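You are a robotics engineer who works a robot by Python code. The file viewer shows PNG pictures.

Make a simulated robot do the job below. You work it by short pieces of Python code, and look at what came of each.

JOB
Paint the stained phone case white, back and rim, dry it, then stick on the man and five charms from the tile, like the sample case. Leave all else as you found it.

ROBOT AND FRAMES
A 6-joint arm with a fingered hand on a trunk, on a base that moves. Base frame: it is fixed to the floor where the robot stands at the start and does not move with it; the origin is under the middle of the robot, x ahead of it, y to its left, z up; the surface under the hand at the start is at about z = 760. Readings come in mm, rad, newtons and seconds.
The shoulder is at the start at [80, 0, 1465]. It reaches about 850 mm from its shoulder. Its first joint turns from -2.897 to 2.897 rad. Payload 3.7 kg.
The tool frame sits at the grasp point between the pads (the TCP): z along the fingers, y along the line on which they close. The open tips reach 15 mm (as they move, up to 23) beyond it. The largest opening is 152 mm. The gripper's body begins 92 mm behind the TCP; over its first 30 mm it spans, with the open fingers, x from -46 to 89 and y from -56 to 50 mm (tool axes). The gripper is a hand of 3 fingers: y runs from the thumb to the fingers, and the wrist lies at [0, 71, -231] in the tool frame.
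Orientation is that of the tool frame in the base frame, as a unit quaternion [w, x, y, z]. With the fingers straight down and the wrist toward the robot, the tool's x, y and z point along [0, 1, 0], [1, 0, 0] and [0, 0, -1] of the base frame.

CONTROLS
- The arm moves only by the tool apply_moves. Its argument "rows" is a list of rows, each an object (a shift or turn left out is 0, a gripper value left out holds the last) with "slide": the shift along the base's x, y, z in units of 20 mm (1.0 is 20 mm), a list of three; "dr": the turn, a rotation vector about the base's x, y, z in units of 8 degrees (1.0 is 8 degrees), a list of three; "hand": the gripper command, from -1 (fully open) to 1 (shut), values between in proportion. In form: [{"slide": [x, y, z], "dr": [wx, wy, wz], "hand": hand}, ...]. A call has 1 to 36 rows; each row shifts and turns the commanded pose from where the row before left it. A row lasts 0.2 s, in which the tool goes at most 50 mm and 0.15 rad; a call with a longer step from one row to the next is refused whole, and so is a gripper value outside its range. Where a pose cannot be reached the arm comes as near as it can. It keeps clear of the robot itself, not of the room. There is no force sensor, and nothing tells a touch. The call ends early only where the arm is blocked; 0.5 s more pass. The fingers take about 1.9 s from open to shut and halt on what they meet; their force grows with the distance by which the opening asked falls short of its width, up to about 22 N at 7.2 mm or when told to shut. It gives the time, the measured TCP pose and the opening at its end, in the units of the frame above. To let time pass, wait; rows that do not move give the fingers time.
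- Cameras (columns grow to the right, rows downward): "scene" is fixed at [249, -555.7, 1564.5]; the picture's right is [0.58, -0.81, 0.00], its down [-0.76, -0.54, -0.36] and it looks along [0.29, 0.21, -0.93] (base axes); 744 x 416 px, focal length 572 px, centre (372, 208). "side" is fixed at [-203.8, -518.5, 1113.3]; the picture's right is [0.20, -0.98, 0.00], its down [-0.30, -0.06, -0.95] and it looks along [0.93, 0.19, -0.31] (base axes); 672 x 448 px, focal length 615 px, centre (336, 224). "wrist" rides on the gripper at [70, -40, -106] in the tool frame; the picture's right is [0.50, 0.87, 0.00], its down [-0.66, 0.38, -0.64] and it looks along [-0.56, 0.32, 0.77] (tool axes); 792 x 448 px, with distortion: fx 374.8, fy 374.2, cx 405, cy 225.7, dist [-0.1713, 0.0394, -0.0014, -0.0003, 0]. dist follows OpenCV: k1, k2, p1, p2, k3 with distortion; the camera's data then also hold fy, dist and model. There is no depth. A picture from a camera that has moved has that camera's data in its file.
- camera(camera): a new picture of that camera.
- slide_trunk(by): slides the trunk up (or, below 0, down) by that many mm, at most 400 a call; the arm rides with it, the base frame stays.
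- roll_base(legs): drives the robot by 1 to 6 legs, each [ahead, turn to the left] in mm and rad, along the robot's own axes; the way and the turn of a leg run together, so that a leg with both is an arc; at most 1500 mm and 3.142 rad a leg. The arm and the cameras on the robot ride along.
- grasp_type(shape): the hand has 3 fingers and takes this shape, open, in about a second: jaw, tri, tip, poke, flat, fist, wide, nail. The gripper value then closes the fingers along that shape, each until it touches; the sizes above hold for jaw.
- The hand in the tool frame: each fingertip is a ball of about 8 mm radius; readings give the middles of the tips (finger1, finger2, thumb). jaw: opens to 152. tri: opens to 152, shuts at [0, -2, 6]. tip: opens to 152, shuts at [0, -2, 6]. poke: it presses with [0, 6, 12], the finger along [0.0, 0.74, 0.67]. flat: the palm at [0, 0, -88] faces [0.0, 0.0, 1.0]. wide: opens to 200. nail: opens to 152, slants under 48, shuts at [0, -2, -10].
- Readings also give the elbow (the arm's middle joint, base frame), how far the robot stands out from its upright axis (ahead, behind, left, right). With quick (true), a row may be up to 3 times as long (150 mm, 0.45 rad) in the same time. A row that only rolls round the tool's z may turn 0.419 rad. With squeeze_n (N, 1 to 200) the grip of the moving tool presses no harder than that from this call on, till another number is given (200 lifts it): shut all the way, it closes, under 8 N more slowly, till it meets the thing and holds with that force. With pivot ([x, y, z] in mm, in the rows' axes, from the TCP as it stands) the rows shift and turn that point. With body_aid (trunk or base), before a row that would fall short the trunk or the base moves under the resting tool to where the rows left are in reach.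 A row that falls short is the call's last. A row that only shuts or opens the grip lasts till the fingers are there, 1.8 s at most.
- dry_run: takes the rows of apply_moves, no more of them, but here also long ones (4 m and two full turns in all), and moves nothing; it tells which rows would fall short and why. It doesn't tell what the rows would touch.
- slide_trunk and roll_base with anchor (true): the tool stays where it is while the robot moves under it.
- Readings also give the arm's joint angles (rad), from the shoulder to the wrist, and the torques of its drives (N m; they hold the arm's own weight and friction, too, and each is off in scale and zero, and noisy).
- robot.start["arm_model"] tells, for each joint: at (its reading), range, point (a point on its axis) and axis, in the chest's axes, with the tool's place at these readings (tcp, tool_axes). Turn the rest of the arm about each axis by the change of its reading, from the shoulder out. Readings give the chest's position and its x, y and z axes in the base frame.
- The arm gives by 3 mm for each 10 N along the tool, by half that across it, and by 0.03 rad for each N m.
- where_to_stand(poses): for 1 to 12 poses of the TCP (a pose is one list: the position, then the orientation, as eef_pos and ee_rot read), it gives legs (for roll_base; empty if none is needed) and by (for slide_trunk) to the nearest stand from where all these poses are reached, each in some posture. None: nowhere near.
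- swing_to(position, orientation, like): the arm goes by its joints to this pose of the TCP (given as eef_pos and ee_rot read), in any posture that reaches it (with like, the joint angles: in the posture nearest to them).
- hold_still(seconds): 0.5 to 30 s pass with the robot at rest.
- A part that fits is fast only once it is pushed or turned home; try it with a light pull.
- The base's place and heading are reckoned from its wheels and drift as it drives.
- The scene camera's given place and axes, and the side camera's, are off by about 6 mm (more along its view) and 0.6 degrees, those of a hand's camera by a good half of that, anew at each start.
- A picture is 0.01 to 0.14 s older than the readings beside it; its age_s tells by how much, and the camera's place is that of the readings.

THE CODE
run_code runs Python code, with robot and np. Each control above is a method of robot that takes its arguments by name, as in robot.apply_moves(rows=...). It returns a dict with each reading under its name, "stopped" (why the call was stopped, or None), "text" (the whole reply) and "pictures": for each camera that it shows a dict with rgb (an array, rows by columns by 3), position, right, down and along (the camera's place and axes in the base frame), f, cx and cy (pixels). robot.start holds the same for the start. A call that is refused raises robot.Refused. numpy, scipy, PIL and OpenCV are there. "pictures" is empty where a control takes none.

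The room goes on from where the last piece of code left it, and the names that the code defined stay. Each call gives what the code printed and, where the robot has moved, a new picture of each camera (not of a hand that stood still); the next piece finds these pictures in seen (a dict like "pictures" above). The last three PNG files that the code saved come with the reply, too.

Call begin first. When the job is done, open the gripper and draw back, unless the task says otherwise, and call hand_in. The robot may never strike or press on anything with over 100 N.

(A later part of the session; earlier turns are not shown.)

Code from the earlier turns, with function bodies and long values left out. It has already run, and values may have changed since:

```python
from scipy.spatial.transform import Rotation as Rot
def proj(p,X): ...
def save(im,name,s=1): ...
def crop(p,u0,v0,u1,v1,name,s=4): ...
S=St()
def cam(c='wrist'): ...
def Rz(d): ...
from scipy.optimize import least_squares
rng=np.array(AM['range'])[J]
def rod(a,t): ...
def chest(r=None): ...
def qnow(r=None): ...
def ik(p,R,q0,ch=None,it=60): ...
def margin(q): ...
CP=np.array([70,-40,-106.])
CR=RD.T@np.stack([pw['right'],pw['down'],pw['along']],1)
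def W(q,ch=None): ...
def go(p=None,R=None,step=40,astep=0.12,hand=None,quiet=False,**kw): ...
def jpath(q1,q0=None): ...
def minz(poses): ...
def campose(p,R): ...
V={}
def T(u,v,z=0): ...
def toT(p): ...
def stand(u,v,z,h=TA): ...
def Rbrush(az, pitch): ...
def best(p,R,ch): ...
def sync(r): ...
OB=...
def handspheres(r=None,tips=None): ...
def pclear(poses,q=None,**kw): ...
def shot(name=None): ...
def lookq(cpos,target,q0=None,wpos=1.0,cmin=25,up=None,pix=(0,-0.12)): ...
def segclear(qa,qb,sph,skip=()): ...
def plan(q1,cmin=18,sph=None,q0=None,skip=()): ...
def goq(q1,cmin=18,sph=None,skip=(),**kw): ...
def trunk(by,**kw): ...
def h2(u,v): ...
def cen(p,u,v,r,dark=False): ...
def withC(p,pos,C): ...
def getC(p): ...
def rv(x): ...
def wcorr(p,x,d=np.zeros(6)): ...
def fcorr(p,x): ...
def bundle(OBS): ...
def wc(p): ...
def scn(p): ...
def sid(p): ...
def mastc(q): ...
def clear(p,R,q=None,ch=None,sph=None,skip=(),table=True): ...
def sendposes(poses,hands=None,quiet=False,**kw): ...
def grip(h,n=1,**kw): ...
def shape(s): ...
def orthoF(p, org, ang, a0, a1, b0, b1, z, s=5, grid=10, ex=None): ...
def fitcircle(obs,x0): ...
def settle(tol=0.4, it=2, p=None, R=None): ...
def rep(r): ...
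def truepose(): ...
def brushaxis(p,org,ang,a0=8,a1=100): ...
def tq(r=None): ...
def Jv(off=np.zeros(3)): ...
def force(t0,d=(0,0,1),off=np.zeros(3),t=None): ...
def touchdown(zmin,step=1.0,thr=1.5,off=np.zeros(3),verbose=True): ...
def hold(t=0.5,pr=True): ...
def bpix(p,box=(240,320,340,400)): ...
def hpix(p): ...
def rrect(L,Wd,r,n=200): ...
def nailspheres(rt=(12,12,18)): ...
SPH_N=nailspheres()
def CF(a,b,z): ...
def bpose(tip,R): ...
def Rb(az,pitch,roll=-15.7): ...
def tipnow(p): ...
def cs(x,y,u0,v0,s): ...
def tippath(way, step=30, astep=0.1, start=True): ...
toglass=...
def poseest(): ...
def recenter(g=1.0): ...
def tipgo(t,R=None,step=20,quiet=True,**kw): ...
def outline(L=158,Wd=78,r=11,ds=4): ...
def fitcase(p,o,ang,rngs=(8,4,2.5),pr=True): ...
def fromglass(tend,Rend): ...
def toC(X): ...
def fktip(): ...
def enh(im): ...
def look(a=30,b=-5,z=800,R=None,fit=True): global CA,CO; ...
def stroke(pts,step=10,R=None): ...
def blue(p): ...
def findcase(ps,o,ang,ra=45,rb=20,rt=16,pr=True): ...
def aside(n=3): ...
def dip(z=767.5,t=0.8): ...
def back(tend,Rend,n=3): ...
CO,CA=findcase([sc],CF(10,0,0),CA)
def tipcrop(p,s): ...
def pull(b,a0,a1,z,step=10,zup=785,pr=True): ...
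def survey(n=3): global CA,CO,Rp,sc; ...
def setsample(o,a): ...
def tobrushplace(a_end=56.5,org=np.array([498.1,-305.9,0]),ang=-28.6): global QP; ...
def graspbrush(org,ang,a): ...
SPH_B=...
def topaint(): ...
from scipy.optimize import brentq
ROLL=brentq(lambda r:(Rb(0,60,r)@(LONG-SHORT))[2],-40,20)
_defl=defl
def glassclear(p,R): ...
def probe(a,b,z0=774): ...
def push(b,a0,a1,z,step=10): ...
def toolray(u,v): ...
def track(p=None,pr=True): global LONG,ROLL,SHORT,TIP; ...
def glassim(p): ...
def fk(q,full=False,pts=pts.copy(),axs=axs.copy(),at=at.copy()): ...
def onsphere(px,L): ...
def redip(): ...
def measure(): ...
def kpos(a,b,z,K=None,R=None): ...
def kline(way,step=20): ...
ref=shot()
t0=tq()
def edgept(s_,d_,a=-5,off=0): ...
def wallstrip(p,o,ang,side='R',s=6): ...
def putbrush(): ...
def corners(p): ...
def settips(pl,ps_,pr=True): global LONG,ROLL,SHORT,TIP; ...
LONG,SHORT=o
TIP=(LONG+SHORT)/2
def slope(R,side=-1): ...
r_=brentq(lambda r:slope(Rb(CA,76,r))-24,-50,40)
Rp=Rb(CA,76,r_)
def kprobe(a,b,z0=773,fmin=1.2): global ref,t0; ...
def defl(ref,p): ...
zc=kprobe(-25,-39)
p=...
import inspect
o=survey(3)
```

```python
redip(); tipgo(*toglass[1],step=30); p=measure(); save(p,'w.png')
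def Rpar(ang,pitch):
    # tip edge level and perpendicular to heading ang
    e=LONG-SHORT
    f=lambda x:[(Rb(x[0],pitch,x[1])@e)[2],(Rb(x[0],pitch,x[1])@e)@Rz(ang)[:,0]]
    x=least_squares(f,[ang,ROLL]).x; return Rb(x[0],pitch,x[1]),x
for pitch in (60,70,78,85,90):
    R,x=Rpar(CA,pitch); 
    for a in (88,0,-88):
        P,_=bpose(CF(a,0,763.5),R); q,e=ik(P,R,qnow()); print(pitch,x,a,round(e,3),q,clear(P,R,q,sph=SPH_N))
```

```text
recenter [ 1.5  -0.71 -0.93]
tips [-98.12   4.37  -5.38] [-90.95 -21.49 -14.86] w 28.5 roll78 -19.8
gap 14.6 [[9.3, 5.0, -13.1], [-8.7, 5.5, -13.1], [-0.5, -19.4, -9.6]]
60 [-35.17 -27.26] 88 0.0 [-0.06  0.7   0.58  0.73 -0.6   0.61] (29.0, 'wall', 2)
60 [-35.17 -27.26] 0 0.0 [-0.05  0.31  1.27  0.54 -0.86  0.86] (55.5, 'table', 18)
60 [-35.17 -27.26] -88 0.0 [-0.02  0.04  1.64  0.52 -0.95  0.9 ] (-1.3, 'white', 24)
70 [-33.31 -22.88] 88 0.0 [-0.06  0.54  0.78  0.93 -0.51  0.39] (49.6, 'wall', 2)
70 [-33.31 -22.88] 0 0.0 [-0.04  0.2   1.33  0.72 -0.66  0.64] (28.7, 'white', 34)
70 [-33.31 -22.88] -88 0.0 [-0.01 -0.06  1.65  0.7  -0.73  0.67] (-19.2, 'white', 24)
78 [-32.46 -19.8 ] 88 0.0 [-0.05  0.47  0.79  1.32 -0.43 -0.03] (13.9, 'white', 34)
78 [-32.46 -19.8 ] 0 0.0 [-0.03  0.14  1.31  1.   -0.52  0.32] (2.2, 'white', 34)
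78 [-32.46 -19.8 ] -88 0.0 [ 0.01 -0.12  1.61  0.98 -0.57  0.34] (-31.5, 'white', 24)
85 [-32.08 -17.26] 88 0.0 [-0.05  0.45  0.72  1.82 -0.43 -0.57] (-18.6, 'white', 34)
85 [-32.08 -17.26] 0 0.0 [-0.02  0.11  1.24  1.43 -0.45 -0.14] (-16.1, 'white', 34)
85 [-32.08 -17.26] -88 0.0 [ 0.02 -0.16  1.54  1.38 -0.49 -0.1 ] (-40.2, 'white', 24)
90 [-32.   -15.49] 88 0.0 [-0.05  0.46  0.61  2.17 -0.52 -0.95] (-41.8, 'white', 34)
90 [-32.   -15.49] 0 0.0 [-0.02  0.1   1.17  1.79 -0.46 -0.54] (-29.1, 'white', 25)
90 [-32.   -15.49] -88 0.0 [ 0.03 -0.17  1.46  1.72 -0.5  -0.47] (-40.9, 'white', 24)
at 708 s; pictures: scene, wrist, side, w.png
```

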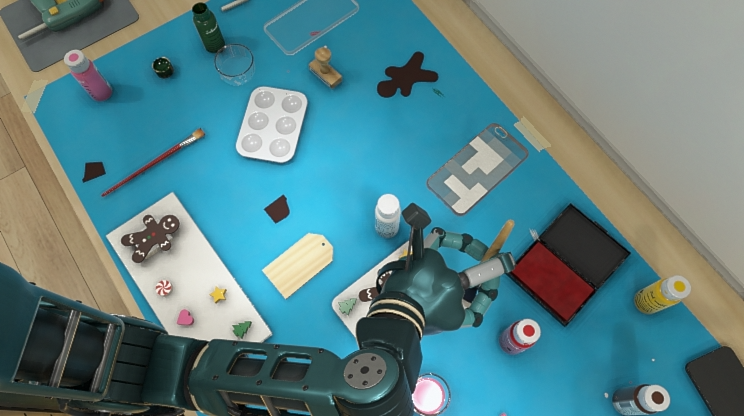

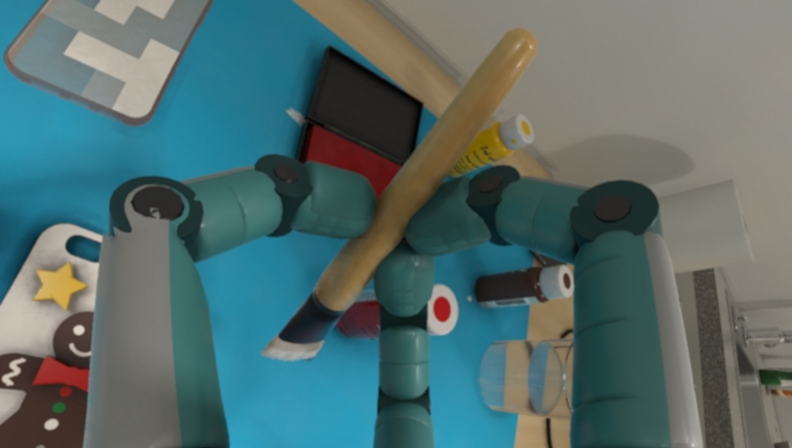

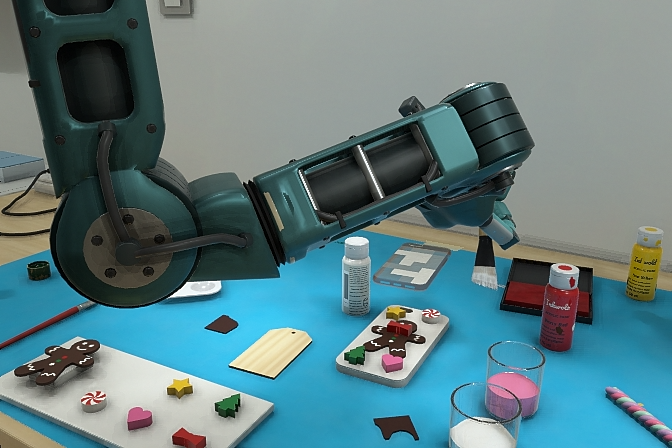

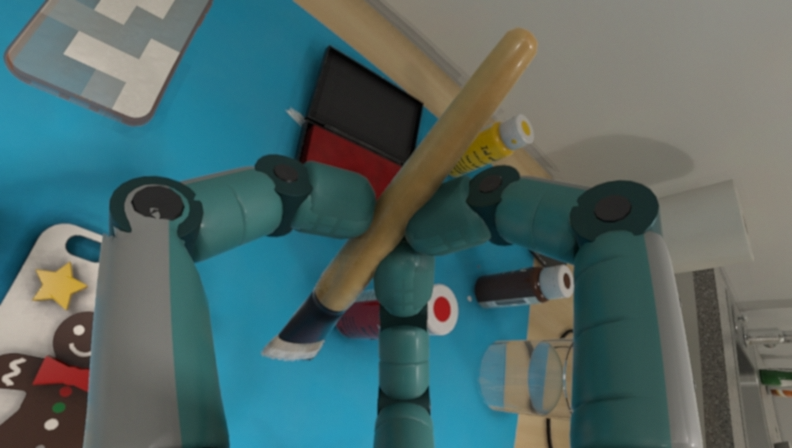

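```python
s0=robot.start['pictures']['scene']; s1=cam('scene')
save(np.hstack([s0['rgb'][200:270,495:575],s1['rgb'][200:270,495:575]]),'c.png',6)
Rf,x=Rpar(CA,70); print(x)
back(CF(90,0,785),Rf,n=2)
p=shot('f0'); print(toC(fktip()),toC(tipnow(p)))
```

```text
[-33.31 -22.88]
[ 90.59   0.29 781.62] [ 91.5    0.54 781.98]
at 712 s; pictures: scene, wrist, side, c.png
```

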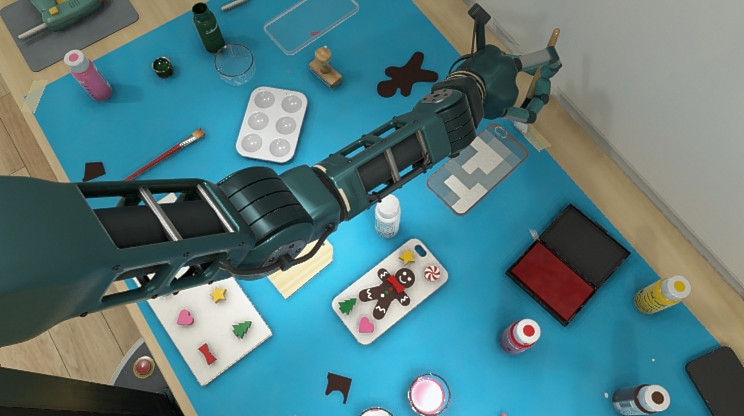

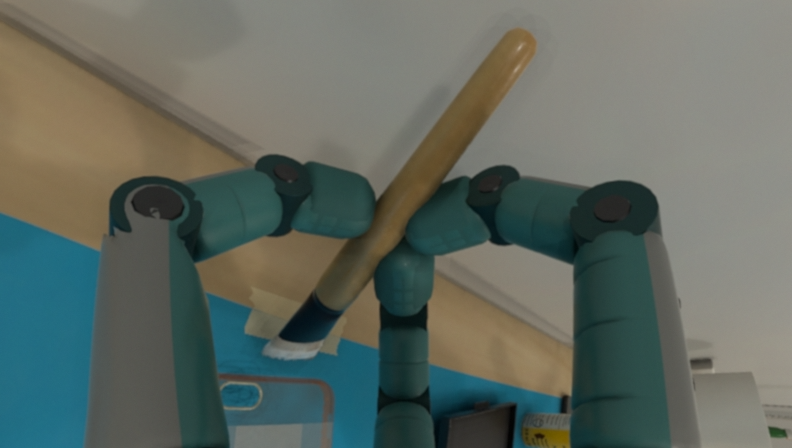

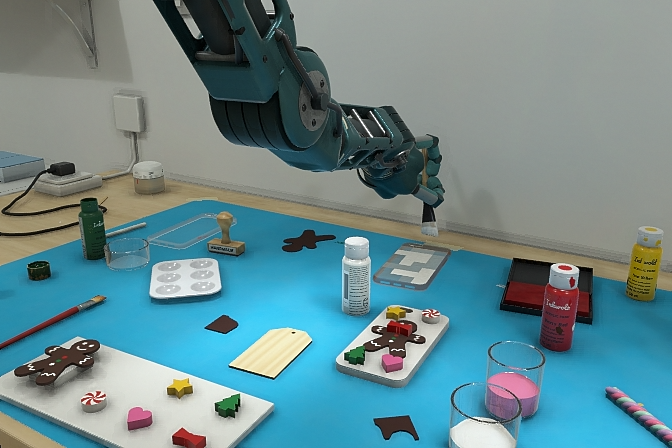

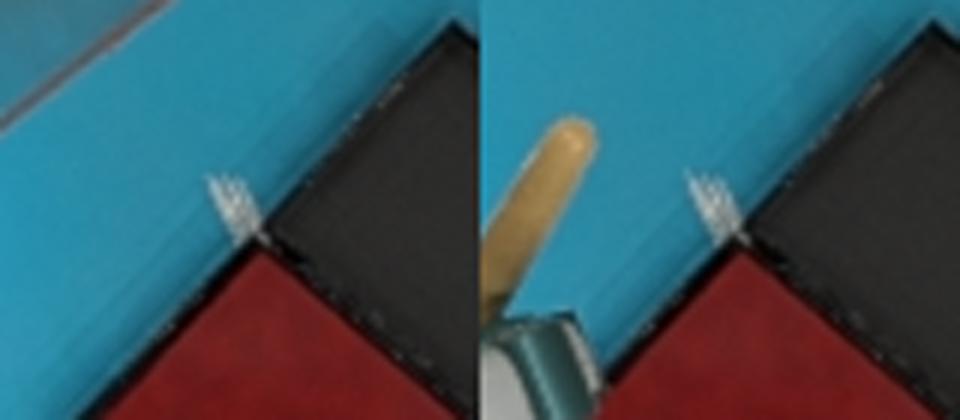

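```python
tipgo(CF(88,0,773)); print(toC(fktip()))
dz=fktip()[2]-773; zc=764.3-dz; tipgo(CF(88,0,zc)); p0=shot('f1'); print(toC(fktip()),toC(tipnow(p0)),tq())
way=[]; a=85
for k in range(8):
    a-=1.6; way.append((a,14*(-1)**k,zc))
way.append((a-0.8,0,zc))
stroke(way,step=10); p1=shot('f2'); print(toC(fktip()),tq(),defl(p0,p1))
save(np.hstack([p0['rgb'][300:448,200:400],p1['rgb'][300:448,200:400]]),'w.png',4)
```

```text
[ 89.03  -0.28 771.52]
[ 88.46  -0.12 764.25] [ 89.05   1.68 763.2 ] [ 0.96 14.01  5.85  0.19  0.44 -0.18]
[ 72.94  -0.02 765.16] [ 0.22 13.99  5.45  0.19  0.67 -0.17] [ 0.5  -1.75]
at 718 s; pictures: scene, wrist, side, w.png
```

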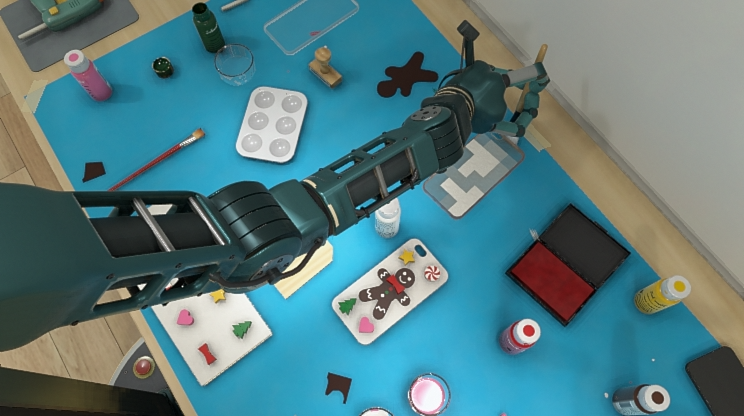

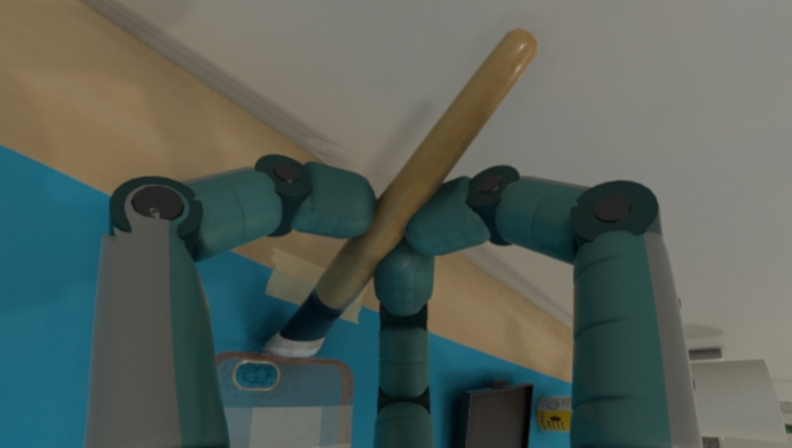

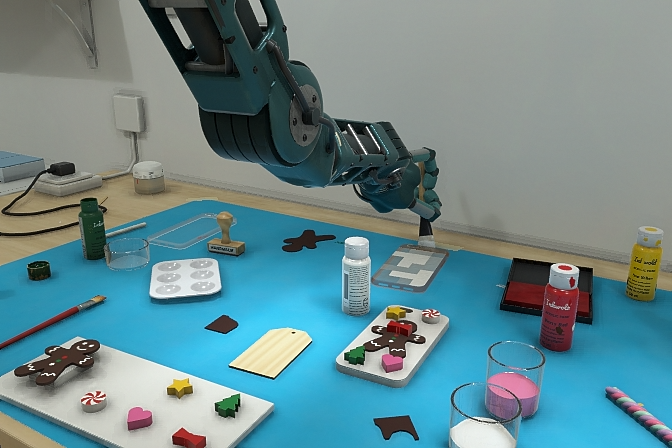

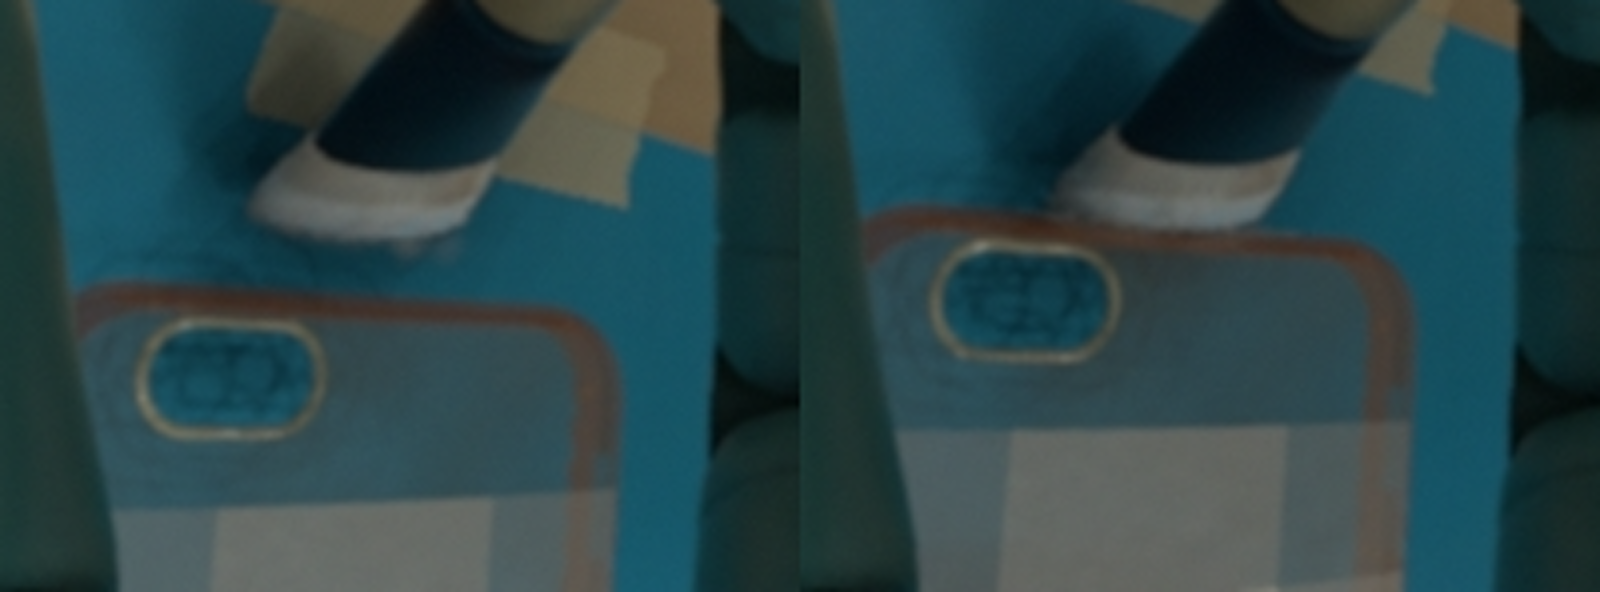

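```python
way=[]; a=71.4
for k in range(12):
    a-=1.5; way.append((a,15*(-1)**k,zc))
way.append((a-0.8,0,zc))
stroke(way,step=15); p2=shot('f3'); print(toC(fktip()),tq(),defl(p0,p2))
tipgo(CF(a+6,0,zc)); tipgo(CF(a+8,0,785)); tipgo(CF(a-25,10,800)); p3=shot('f4')
save(np.hstack([p2['rgb'][300:448,200:400],p3['rgb'][260:408,200:400]]),'w.png',4)
```

```text
[ 52.41  -1.44 764.71] [ 0.32 13.07  5.75  0.16  0.64 -0.16] [ 2. -5.]
at 729 s; pictures: scene, wrist, side, w.png
```

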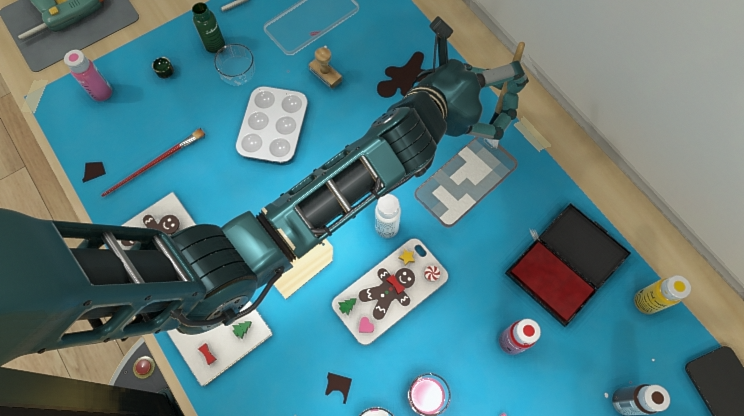

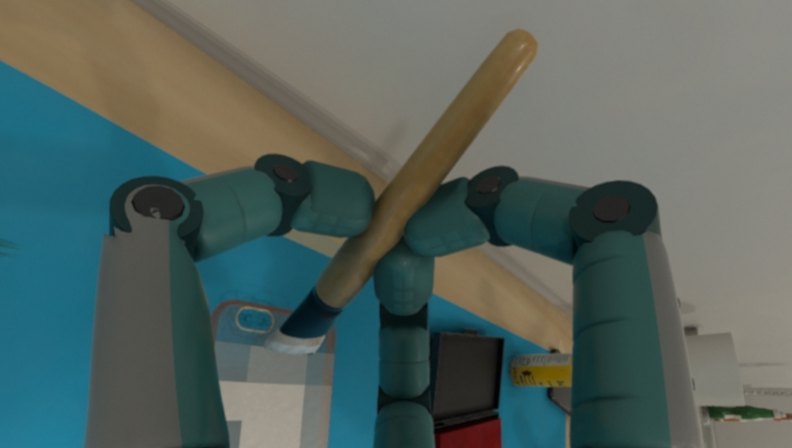

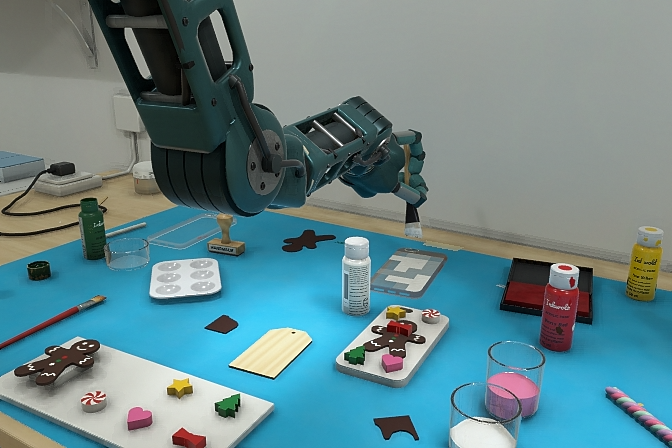

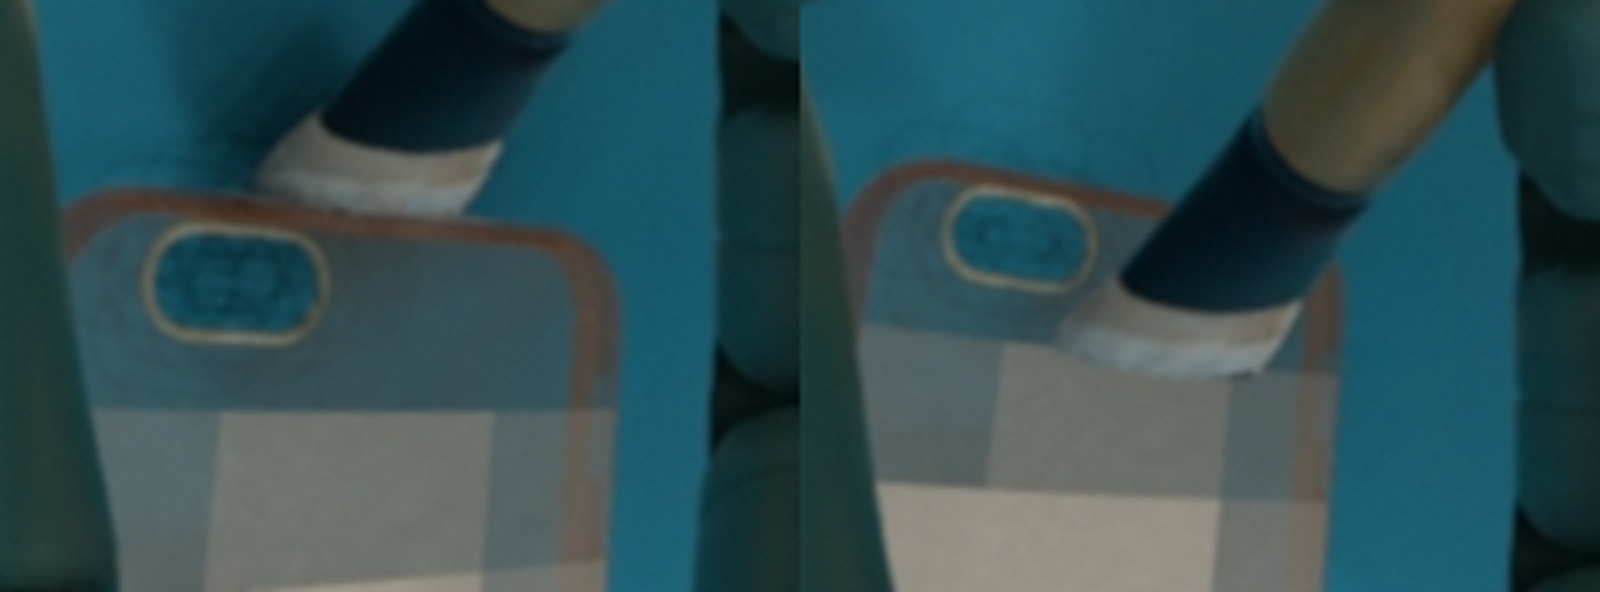

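```python
C0,A0=CO.copy(),CA
tipgo(CF(10,-70,815)); pw=shot('f5')
sc=scn(cam('scene')); CO,CA=findcase([sc],CO,CA,ra=60); print(CO,CA)
def enh(im,g=1.8): return np.clip(im.astype(float)*g,0,255).astype(np.uint8)
ims=[orthoF(wc(V['f0']),C0,A0,50,92,-48,48,768,8,0),orthoF(wc(V['f4']),CO,CA,50,92,-48,48,768,8,0),orthoF(wc(pw),CO,CA,50,92,-48,48,768,8,0)]
save(enh(np.vstack(ims)),'w.png')
```

```text
coarse 7.9 [ 612.91 -470.61] -7.546519344575906
case [ 612.33 -470.66] -7.49 grow 0.24 n 35 mad 0.78
[ 612.33 -470.66    0.  ] -7.488954232951917
at 730 s; pictures: scene, wrist, side, w.png
```

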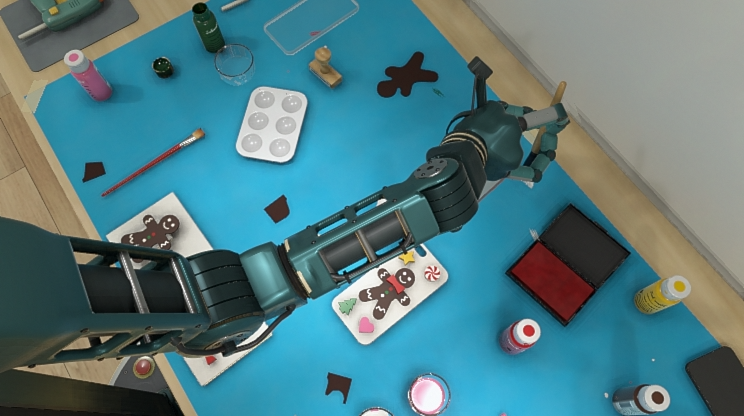

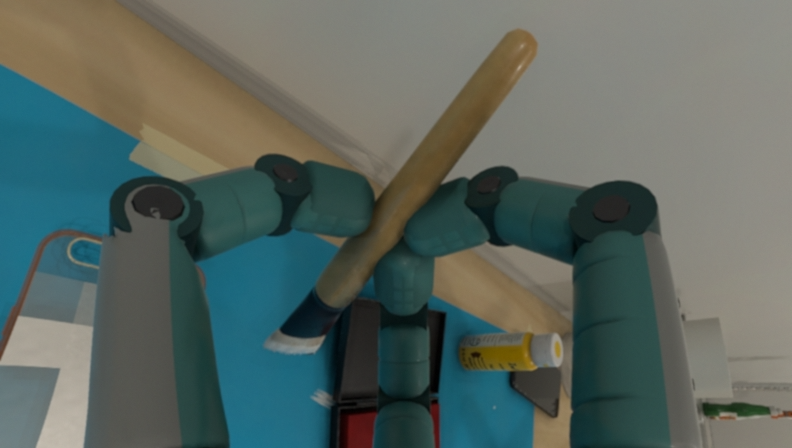

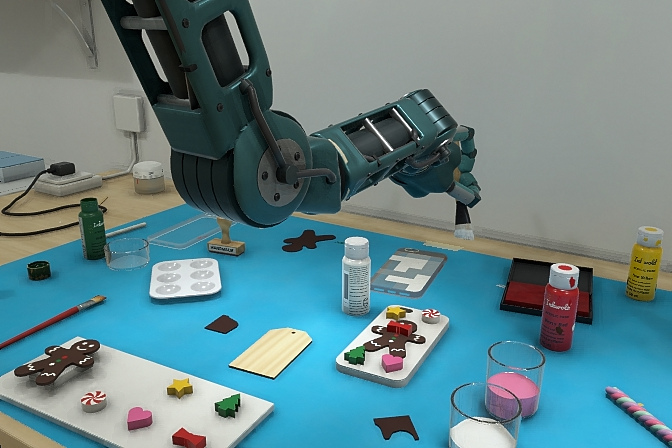

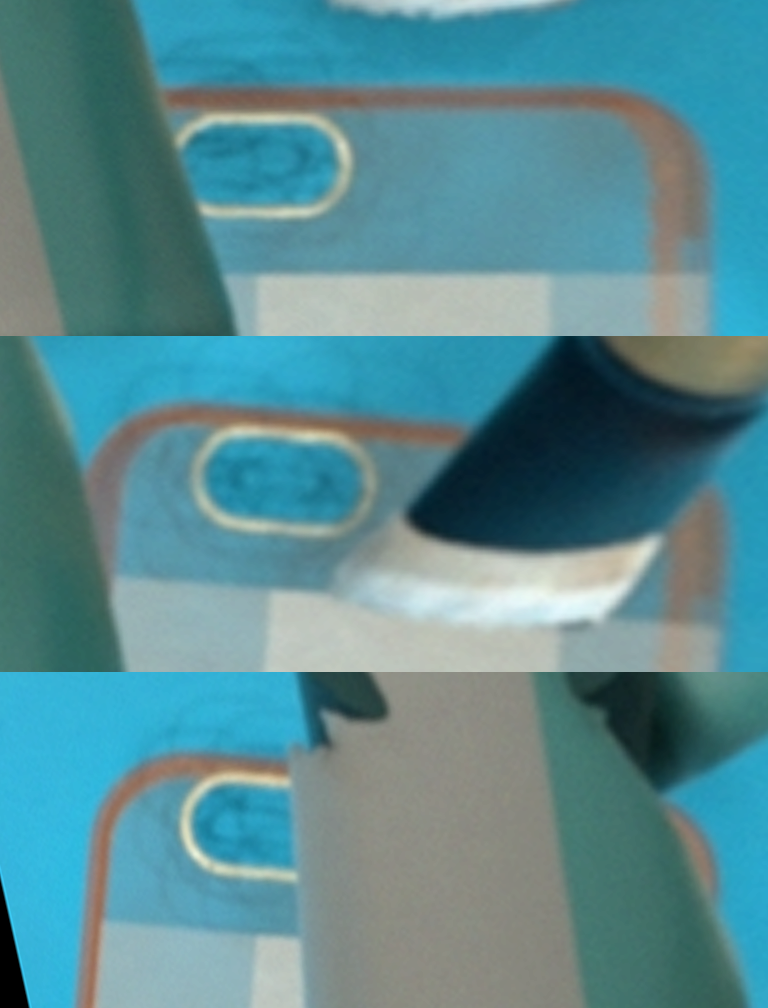

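```python
CA=-12.5; o1=survey(2); p=shot('f6')
save(np.hstack([o,o1]),'o.png')
save(enh(np.hstack([orthoF(wc(p),CO,CA,-95,95,-55,55,768,5,0)]),1.4),'w.png')
```

```text
case [ 613.31 -467.53    0.  ] -12.5 moved [0.27 3.26 0.  ] 0.0
at 732 s; pictures: scene, wrist, side, o.png, w.png
```

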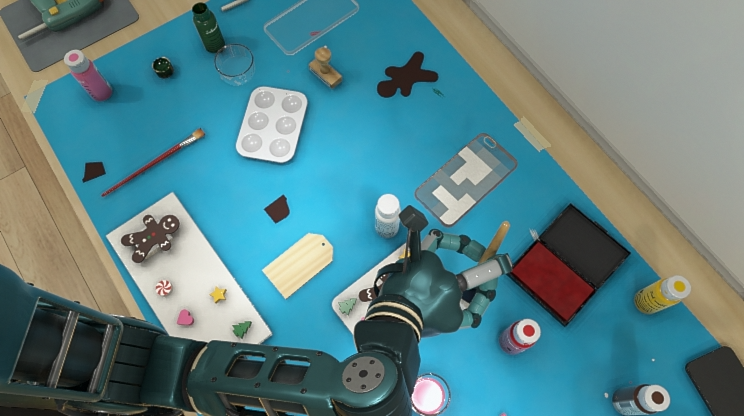

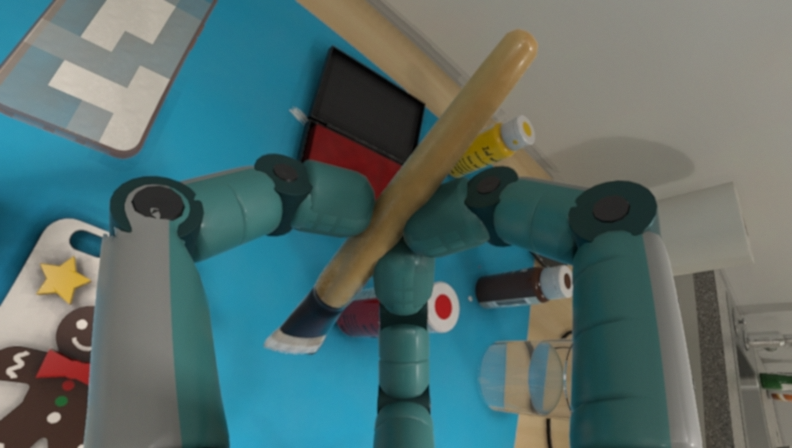

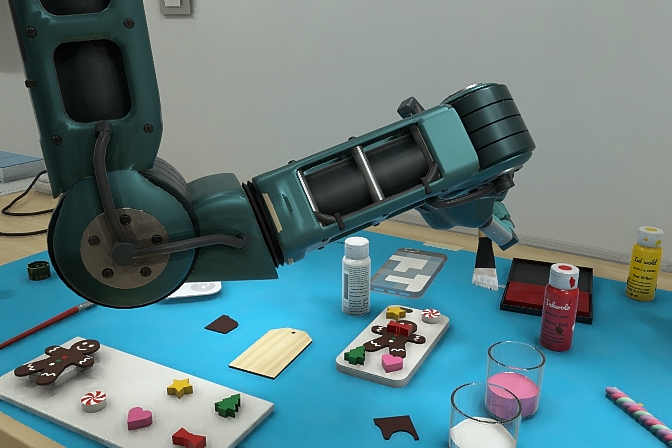

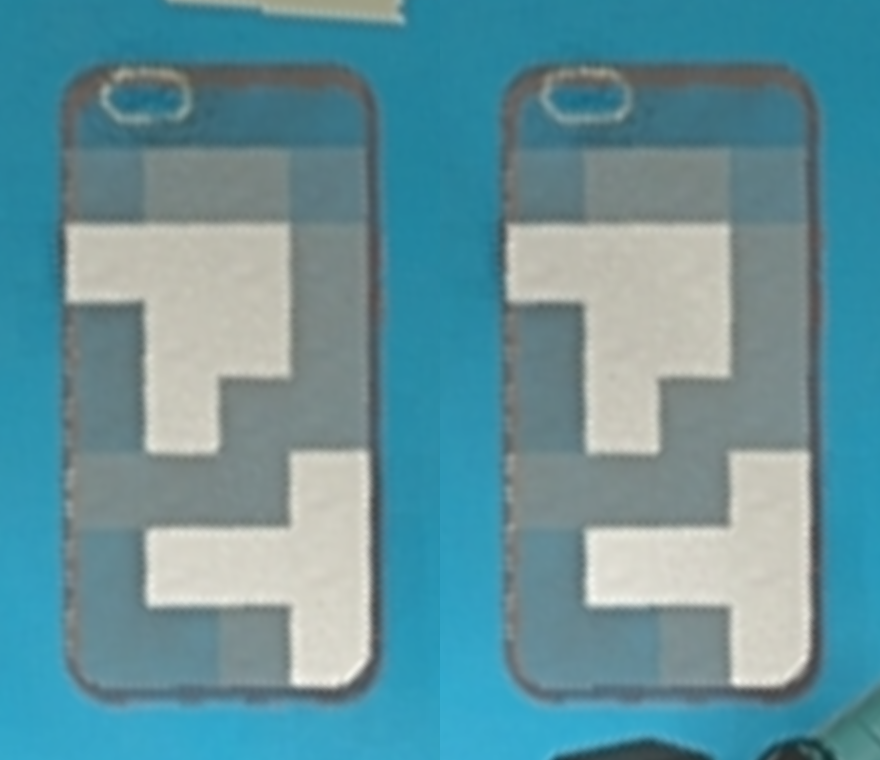

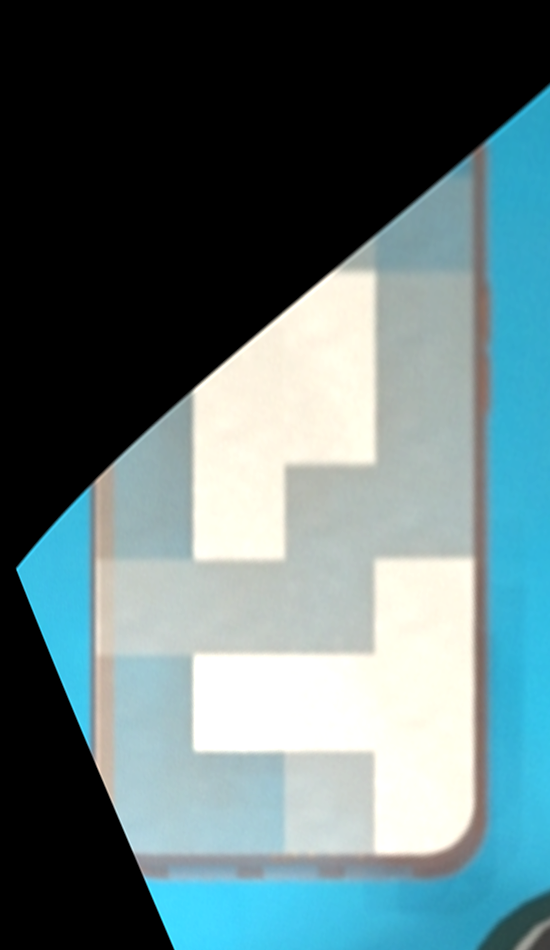

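```python
print(rng, qnow(), chest()[0])
def findview(X,n,q0=None,sph=None,N=30000,dmax=330,amin=22,cmin=30,spread=(0.3,0.5,0.6,1.2,0.8,1.8),free=None):
    q0=qnow() if q0 is None else q0; rs=np.random.RandomState(0); out=[]
    for k in range(N):
        q=q0+rs.randn(6)*np.array(spread)
        if (q<rng[:,0]+0.1).any() or (q>rng[:,1]-0.1).any(): continue
        p,R=W(q); c,C=campose(p,R); d=c-X; D=np.linalg.norm(d)
        if D>dmax or d@n/D<np.sin(np.radians(amin)): continue
        x=C.T@(X-c)
        if x[2]<0: continue
        u,v=x[0]/x[2],x[1]/x[2]
        if not (abs(u)<0.9 and -0.5<v<-0.2 and not 0.05<u<0.45): continue
        cl=clear(p,R,q,sph=sph)
        if cl[0]<cmin: continue
        out.append((np.linalg.norm(q-q0),q,D,np.degrees(np.arcsin(d@n/D)),u,v,cl))
    return sorted(out,key=lambda t:t[0])
res=findview(CF(79,0,765),Rz(CA)[:,0],sph=SPH_B,amin=14,N=60000)
for r in res[:5]: print(r)
```

```text
[[-2.86  2.86]
 [-1.15  2.16]
 [ 0.03  2.57]
 [-2.86  2.86]
 [-2.01  0.96]
 [-3.    3.  ]] [ 0.74 -0.06  1.95  1.05 -1.59  0.45] [  57.2 -270.8 1323.9]
at 732 s; pictures: none, as the robot has not moved
```

```python
def findview2(X,cands,sph,cmin=28,q0=None,N=400):
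    q0=qnow() if q0 is None else q0; rs=np.random.RandomState(0); out=[]
    for k in range(N):
        c=cands[rs.randint(len(cands))]
        u,v=[(-0.75,-0.25),(-0.4,-0.35),(-0.85,0.1),(0.7,-0.35),(0.85,0.1),(-0.1,-0.4)][rs.randint(6)]
        dc=np.array([u,v,1.]); dc/=np.linalg.norm(dc); dw=(X-c)/np.linalg.norm(X-c)
        C=Rot.from_rotvec(dw*rs.uniform(-np.pi,np.pi)).as_matrix()@Rot.align_vectors([dw],[dc])[0].as_matrix()
        R=C@CR.T; p=c-R@CP
        if clear(p,R,None,sph=sph)[0]<cmin: continue
        q,e=ik(p,R,q0)
        if e>1e-2 or margin(q)<0.08: continue
        cl=clear(p,R,q,sph=sph)
        if cl[0]>=cmin: out.append((round(np.linalg.norm(q-q0),2),q,c,u,v,cl))
    return sorted(out,key=lambda t:t[0])
import warnings; warnings.filterwarnings('ignore')
res=findview2(CF(79,0,765),[CF(a,b,z) for a in (130,150) for b in (-60,0,60) for z in (900,940,980)],SPH_B,N=1500)
print(len(res))
for r in res[:6]: print(r)
```

```text
144
(np.float64(1.85), array([ 0.03,  0.59,  1.12,  0.25, -1.05,  1.38]), array([ 740.24, -495.61,  980.  ]), -0.85, 0.1, (37.2, 'wall', 30))
(np.float64(1.86), array([-0.02,  0.79,  0.93,  0.21, -1.44,  1.09]), array([ 753.2 , -437.03,  980.  ]), -0.75, -0.25, (31.5, 'wall', 30))
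(np.float64(1.88), array([ 0.24,  0.87,  0.63,  0.66, -1.32,  1.11]), array([ 727.28, -554.2 ,  980.  ]), -0.75, -0.25, (40.1, 'wall', 30))
(np.float64(1.9), array([ 0.04,  0.64,  0.81,  1.39, -1.05,  1.41]), array([ 753.2 , -437.03,  980.  ]), 0.85, 0.1, (61.0, 'wall', 30))
(np.float64(1.97), array([ 0.11,  0.62,  0.77,  1.65, -0.94,  1.37]), array([ 740.24, -495.61,  980.  ]), 0.85, 0.1, (48.6, 'wall', 30))
(np.float64(1.97), array([-0.  ,  0.58,  1.15,  0.14, -1.03,  1.52]), array([ 740.24, -495.61,  980.  ]), -0.85, 0.1, (44.4, 'wall', 30))
at 732 s; pictures: none, as the robot has not moved
```

```python
good=[r for r in res if r[2][2]<945 and r[5][0]>33]
for r in good[:5]: print(r, toC(r[2]))
QBACK=qnow().copy(); PB=(S.p.copy(),S.R.copy())
r=good[0]; goq(r[1],cmin=25,sph=SPH_B); p=shot('fw1')
uv=proj(wc(p),CF(79,0,765))[0].astype(int); print(uv)
u0=max(0,uv[0]-110); v0=max(0,uv[1]-110)
save(enh(p['rgb'][v0:v0+220,u0:u0+220],1.5),'w.png',4)
```

```text
(np.float64(2.0), array([-0.02,  0.6 ,  0.74,  1.4 , -0.76,  1.3 ]), array([ 753.2 , -437.03,  940.  ]), 0.85, 0.1, (37.2, 'table', 36)) [130.  60. 940.]
(np.float64(2.05), array([-0.07,  0.76,  0.85,  0.08, -1.31,  1.24]), array([ 753.2 , -437.03,  940.  ]), -0.75, -0.25, (40.9, 'wall', 30)) [130.  60. 940.]
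(np.float64(2.06), array([ 0.09,  0.84,  0.67,  0.49, -1.33,  1.45]), array([ 740.24, -495.61,  940.  ]), -0.4, -0.35, (51.0, 'table', 36)) [130.   0. 940.]
(np.float64(2.1), array([ 0.1 ,  0.89,  0.54,  0.53, -1.32,  1.33]), array([ 740.24, -495.61,  940.  ]), -0.4, -0.35, (50.4, 'table', 36)) [130.   0. 940.]
(np.float64(2.15), array([-0.04,  0.89,  0.63,  0.26, -1.39,  1.3 ]), array([ 753.2 , -437.03,  940.  ]), -0.4, -0.35, (58.6, 'wall', 30)) [130.  60. 940.]
t 735.5 cmd [ 752.21 -386.59  816.69] err [-4.11 -1.11  0.11] aerr [ 0.14  0.08 -0.23] fk [-3.78 -2.56  1.35] gap 13.5 tq [0.86, 14.43, -0.05, 5.72, 0.72, -0.04, -0.15]
[693 259]
at 736 s; pictures: scene, wrist, side, w.png
```

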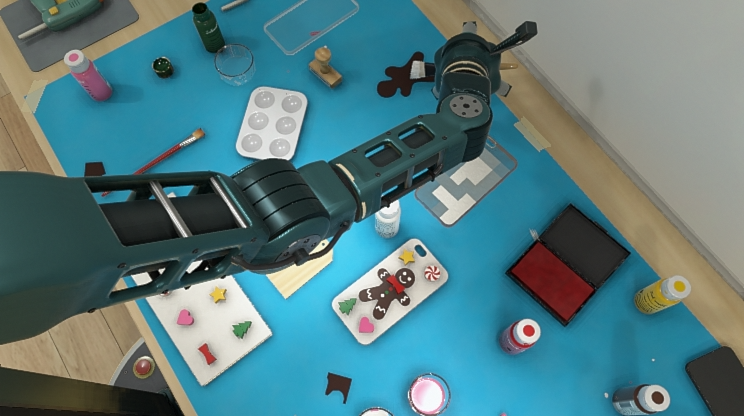

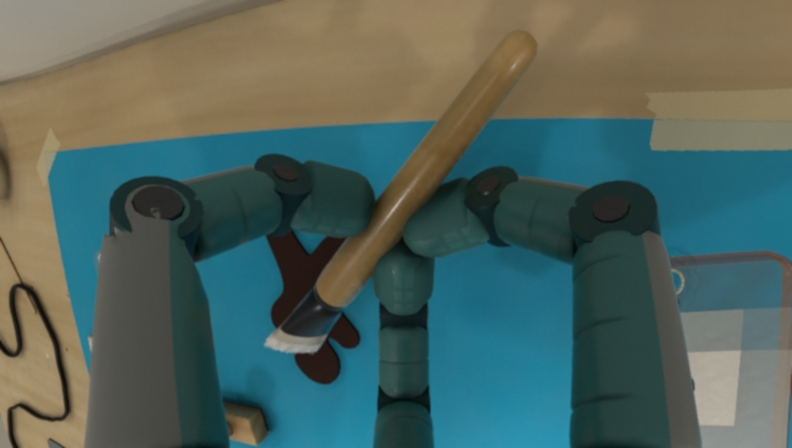

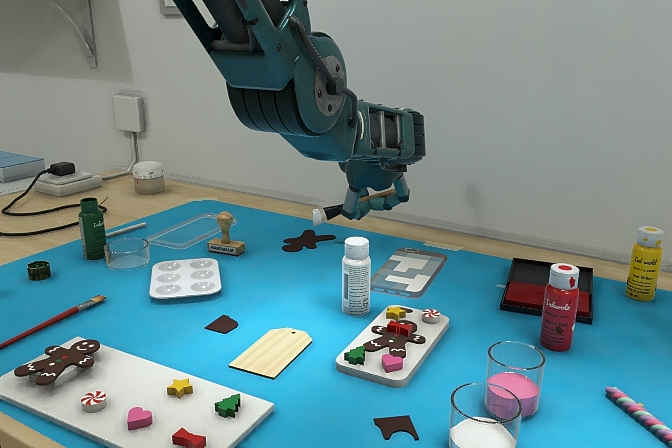

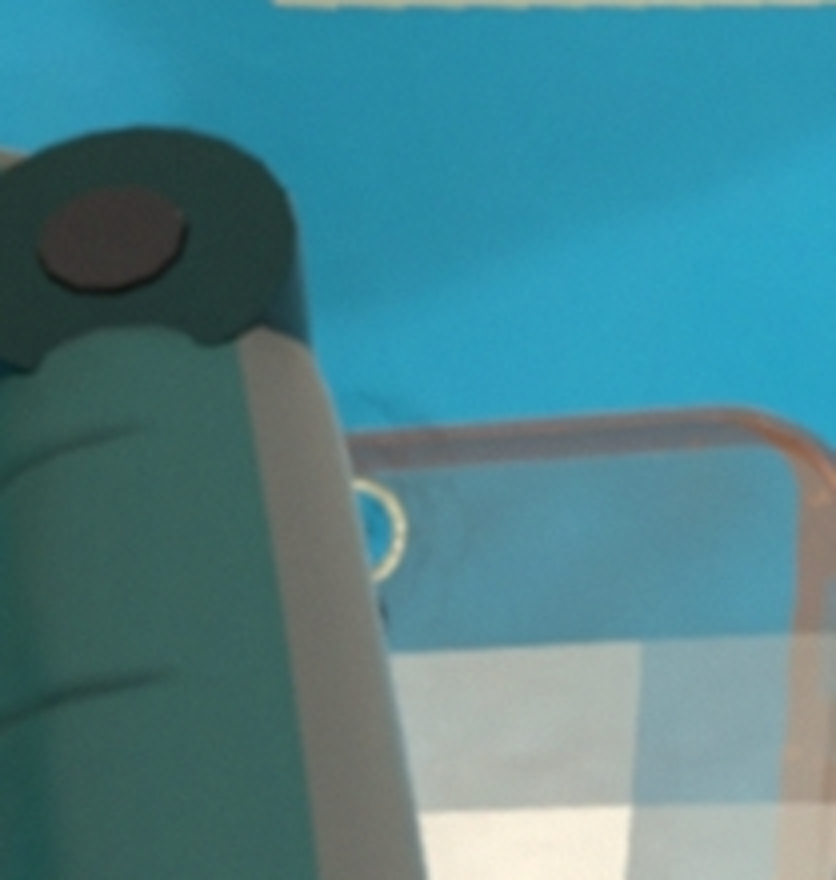

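```python
Rf,x=Rpar(CA,70)
P,_=bpose(CF(55,-12,830),Rf); q,e=ik(P,Rf,[-0.05,0.4,1.0,0.85,-0.6,0.5]); print(q,e)
goq(q,cmin=22,sph=SPH_B); tipgo(CF(55,-12,830),Rf); recenter(0.5)
p=measure(); Rf,x=Rpar(CA,70); Rp=Rf
tipgo(CF(66,-14,779),Rp); print(toC(fktip()))
ref=shot(); t0=tq(); log=[]
def dl(p): return _defl(ref,p,(283,326,320,350))
for z in np.arange(775,764,-0.7):
    tipgo(CF(66,-14,z)); p=shot(); d=defl(ref,p); f=force(t0,off=TIP); print(round(z,1),toC(fktip()),toC(tipnow(p))[2].round(1),d,round(f,2),S.last['fingertips'])
    if np.linalg.norm(d)>1.2: break
```

```text
[-0.02  0.29  1.45  0.6  -0.84  0.8 ] 1.5865705040784755e-05
t 738.7 cmd [ 714.06 -489.15  911.53] err [-1.66 -1.25 -0.93] aerr [ 0.16 -0.18  0.16] fk [-1.83 -3.14  1.76] gap 13.5 tq [0.45, 11.69, -0.01, 6.01, 0.2, 0.79, -0.15]
recenter [-0.56 -1.17 -0.04]
tips [-94.49 -11.02 -37.46] [-82.49 -26.17 -45.59] w 21.0 roll78 -43.5
gap 13.5 [[8.3, 5.4, -12.9], [-8.1, 5.5, -12.9], [-0.3, -20.1, -8.6]]
[ 66.12 -17.36 779.19]
775.0 [ 66.56 -14.41 774.48] 773.9 [0. 0.] -0.75 [[8.3, 5.4, -12.9], [-8.1, 5.5, -12.9], [-0.3, -20.1, -8.6]]
774.3 [ 65.55 -13.51 773.54] 772.5 [0.   0.25] -0.26 [[8.3, 5.4, -12.9], [-8.1, 5.5, -12.9], [-0.3, -20.1, -8.6]]
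773.6 [ 66.18 -13.59 773.39] 772.8 [1.75 2.25] 0.58 [[8.3, 5.4, -12.9], [-8.1, 5.5, -12.9], [-0.3, -20.1, -8.6]]
at 742 s; pictures: scene, wrist, side
```

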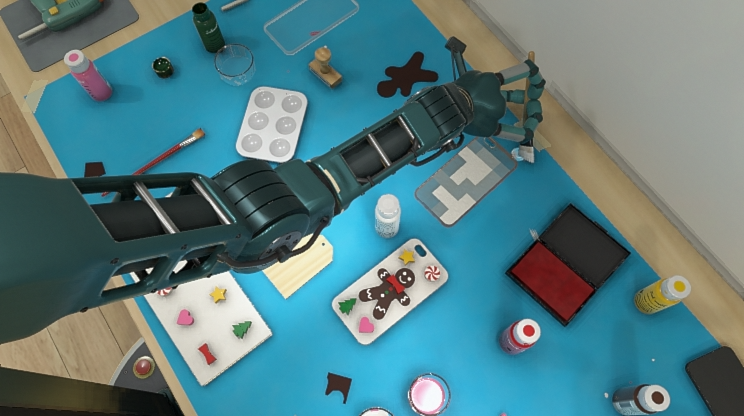

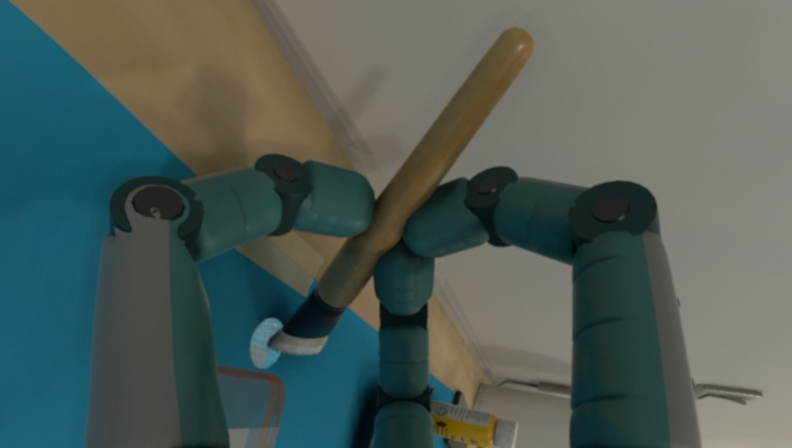

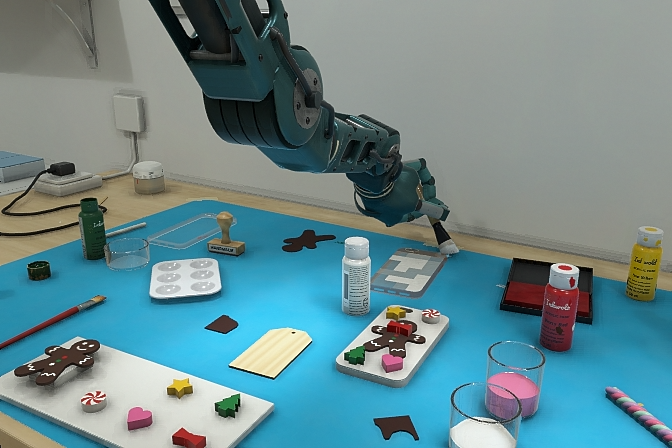

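```python
go(S.p+[0,0,30],step=15)
LONG=np.array([-98.12,4.37,-5.38]); SHORT=np.array([-90.95,-21.49,-14.86]); TIP=(LONG+SHORT)/2; ROLL=-19.8
_settips=settips
def measure(p=None):
    global LONG,SHORT,TIP,ROLL
    p=shot() if p is None else p; old=(LONG.copy(),SHORT.copy(),TIP.copy(),ROLL)
    o,m=corners(p); settips(*o); w=np.linalg.norm(LONG-SHORT)
    if not (24<w<31) or np.linalg.norm(TIP-old[2])>12:
        LONG,SHORT,TIP,ROLL=old; raise RuntimeError('bad tip measurement')
    print('gap',S.last['finger_gap']); return p
Rf,x=Rpar(CA,70); print(x)
tipgo(CF(60,-60,815),Rf); p=shot('m1'); print(toC(fktip()))
measure(p)
save(enh(p['rgb'][180:448,150:450],1.5),'w.png',3)
```

```text
t 742.7 cmd [ 757.48 -492.18  858.75] err [-0.28 -1.42 -1.25] aerr [0.11 0.2  0.28] fk [-1.28 -0.71 -0.23] gap 13.5 tq [0.43, 14.36, -0.05, 5.43, -0.03, 0.93, -0.13]
[-33.24 -22.88]
[ 59.54 -60.86 815.35]
tips [-97.74   5.7   -1.46] [-91.24 -20.86  -8.82] w 28.3 roll78 -17.0
gap 13.4
at 744 s; pictures: scene, wrist, side, w.png
```

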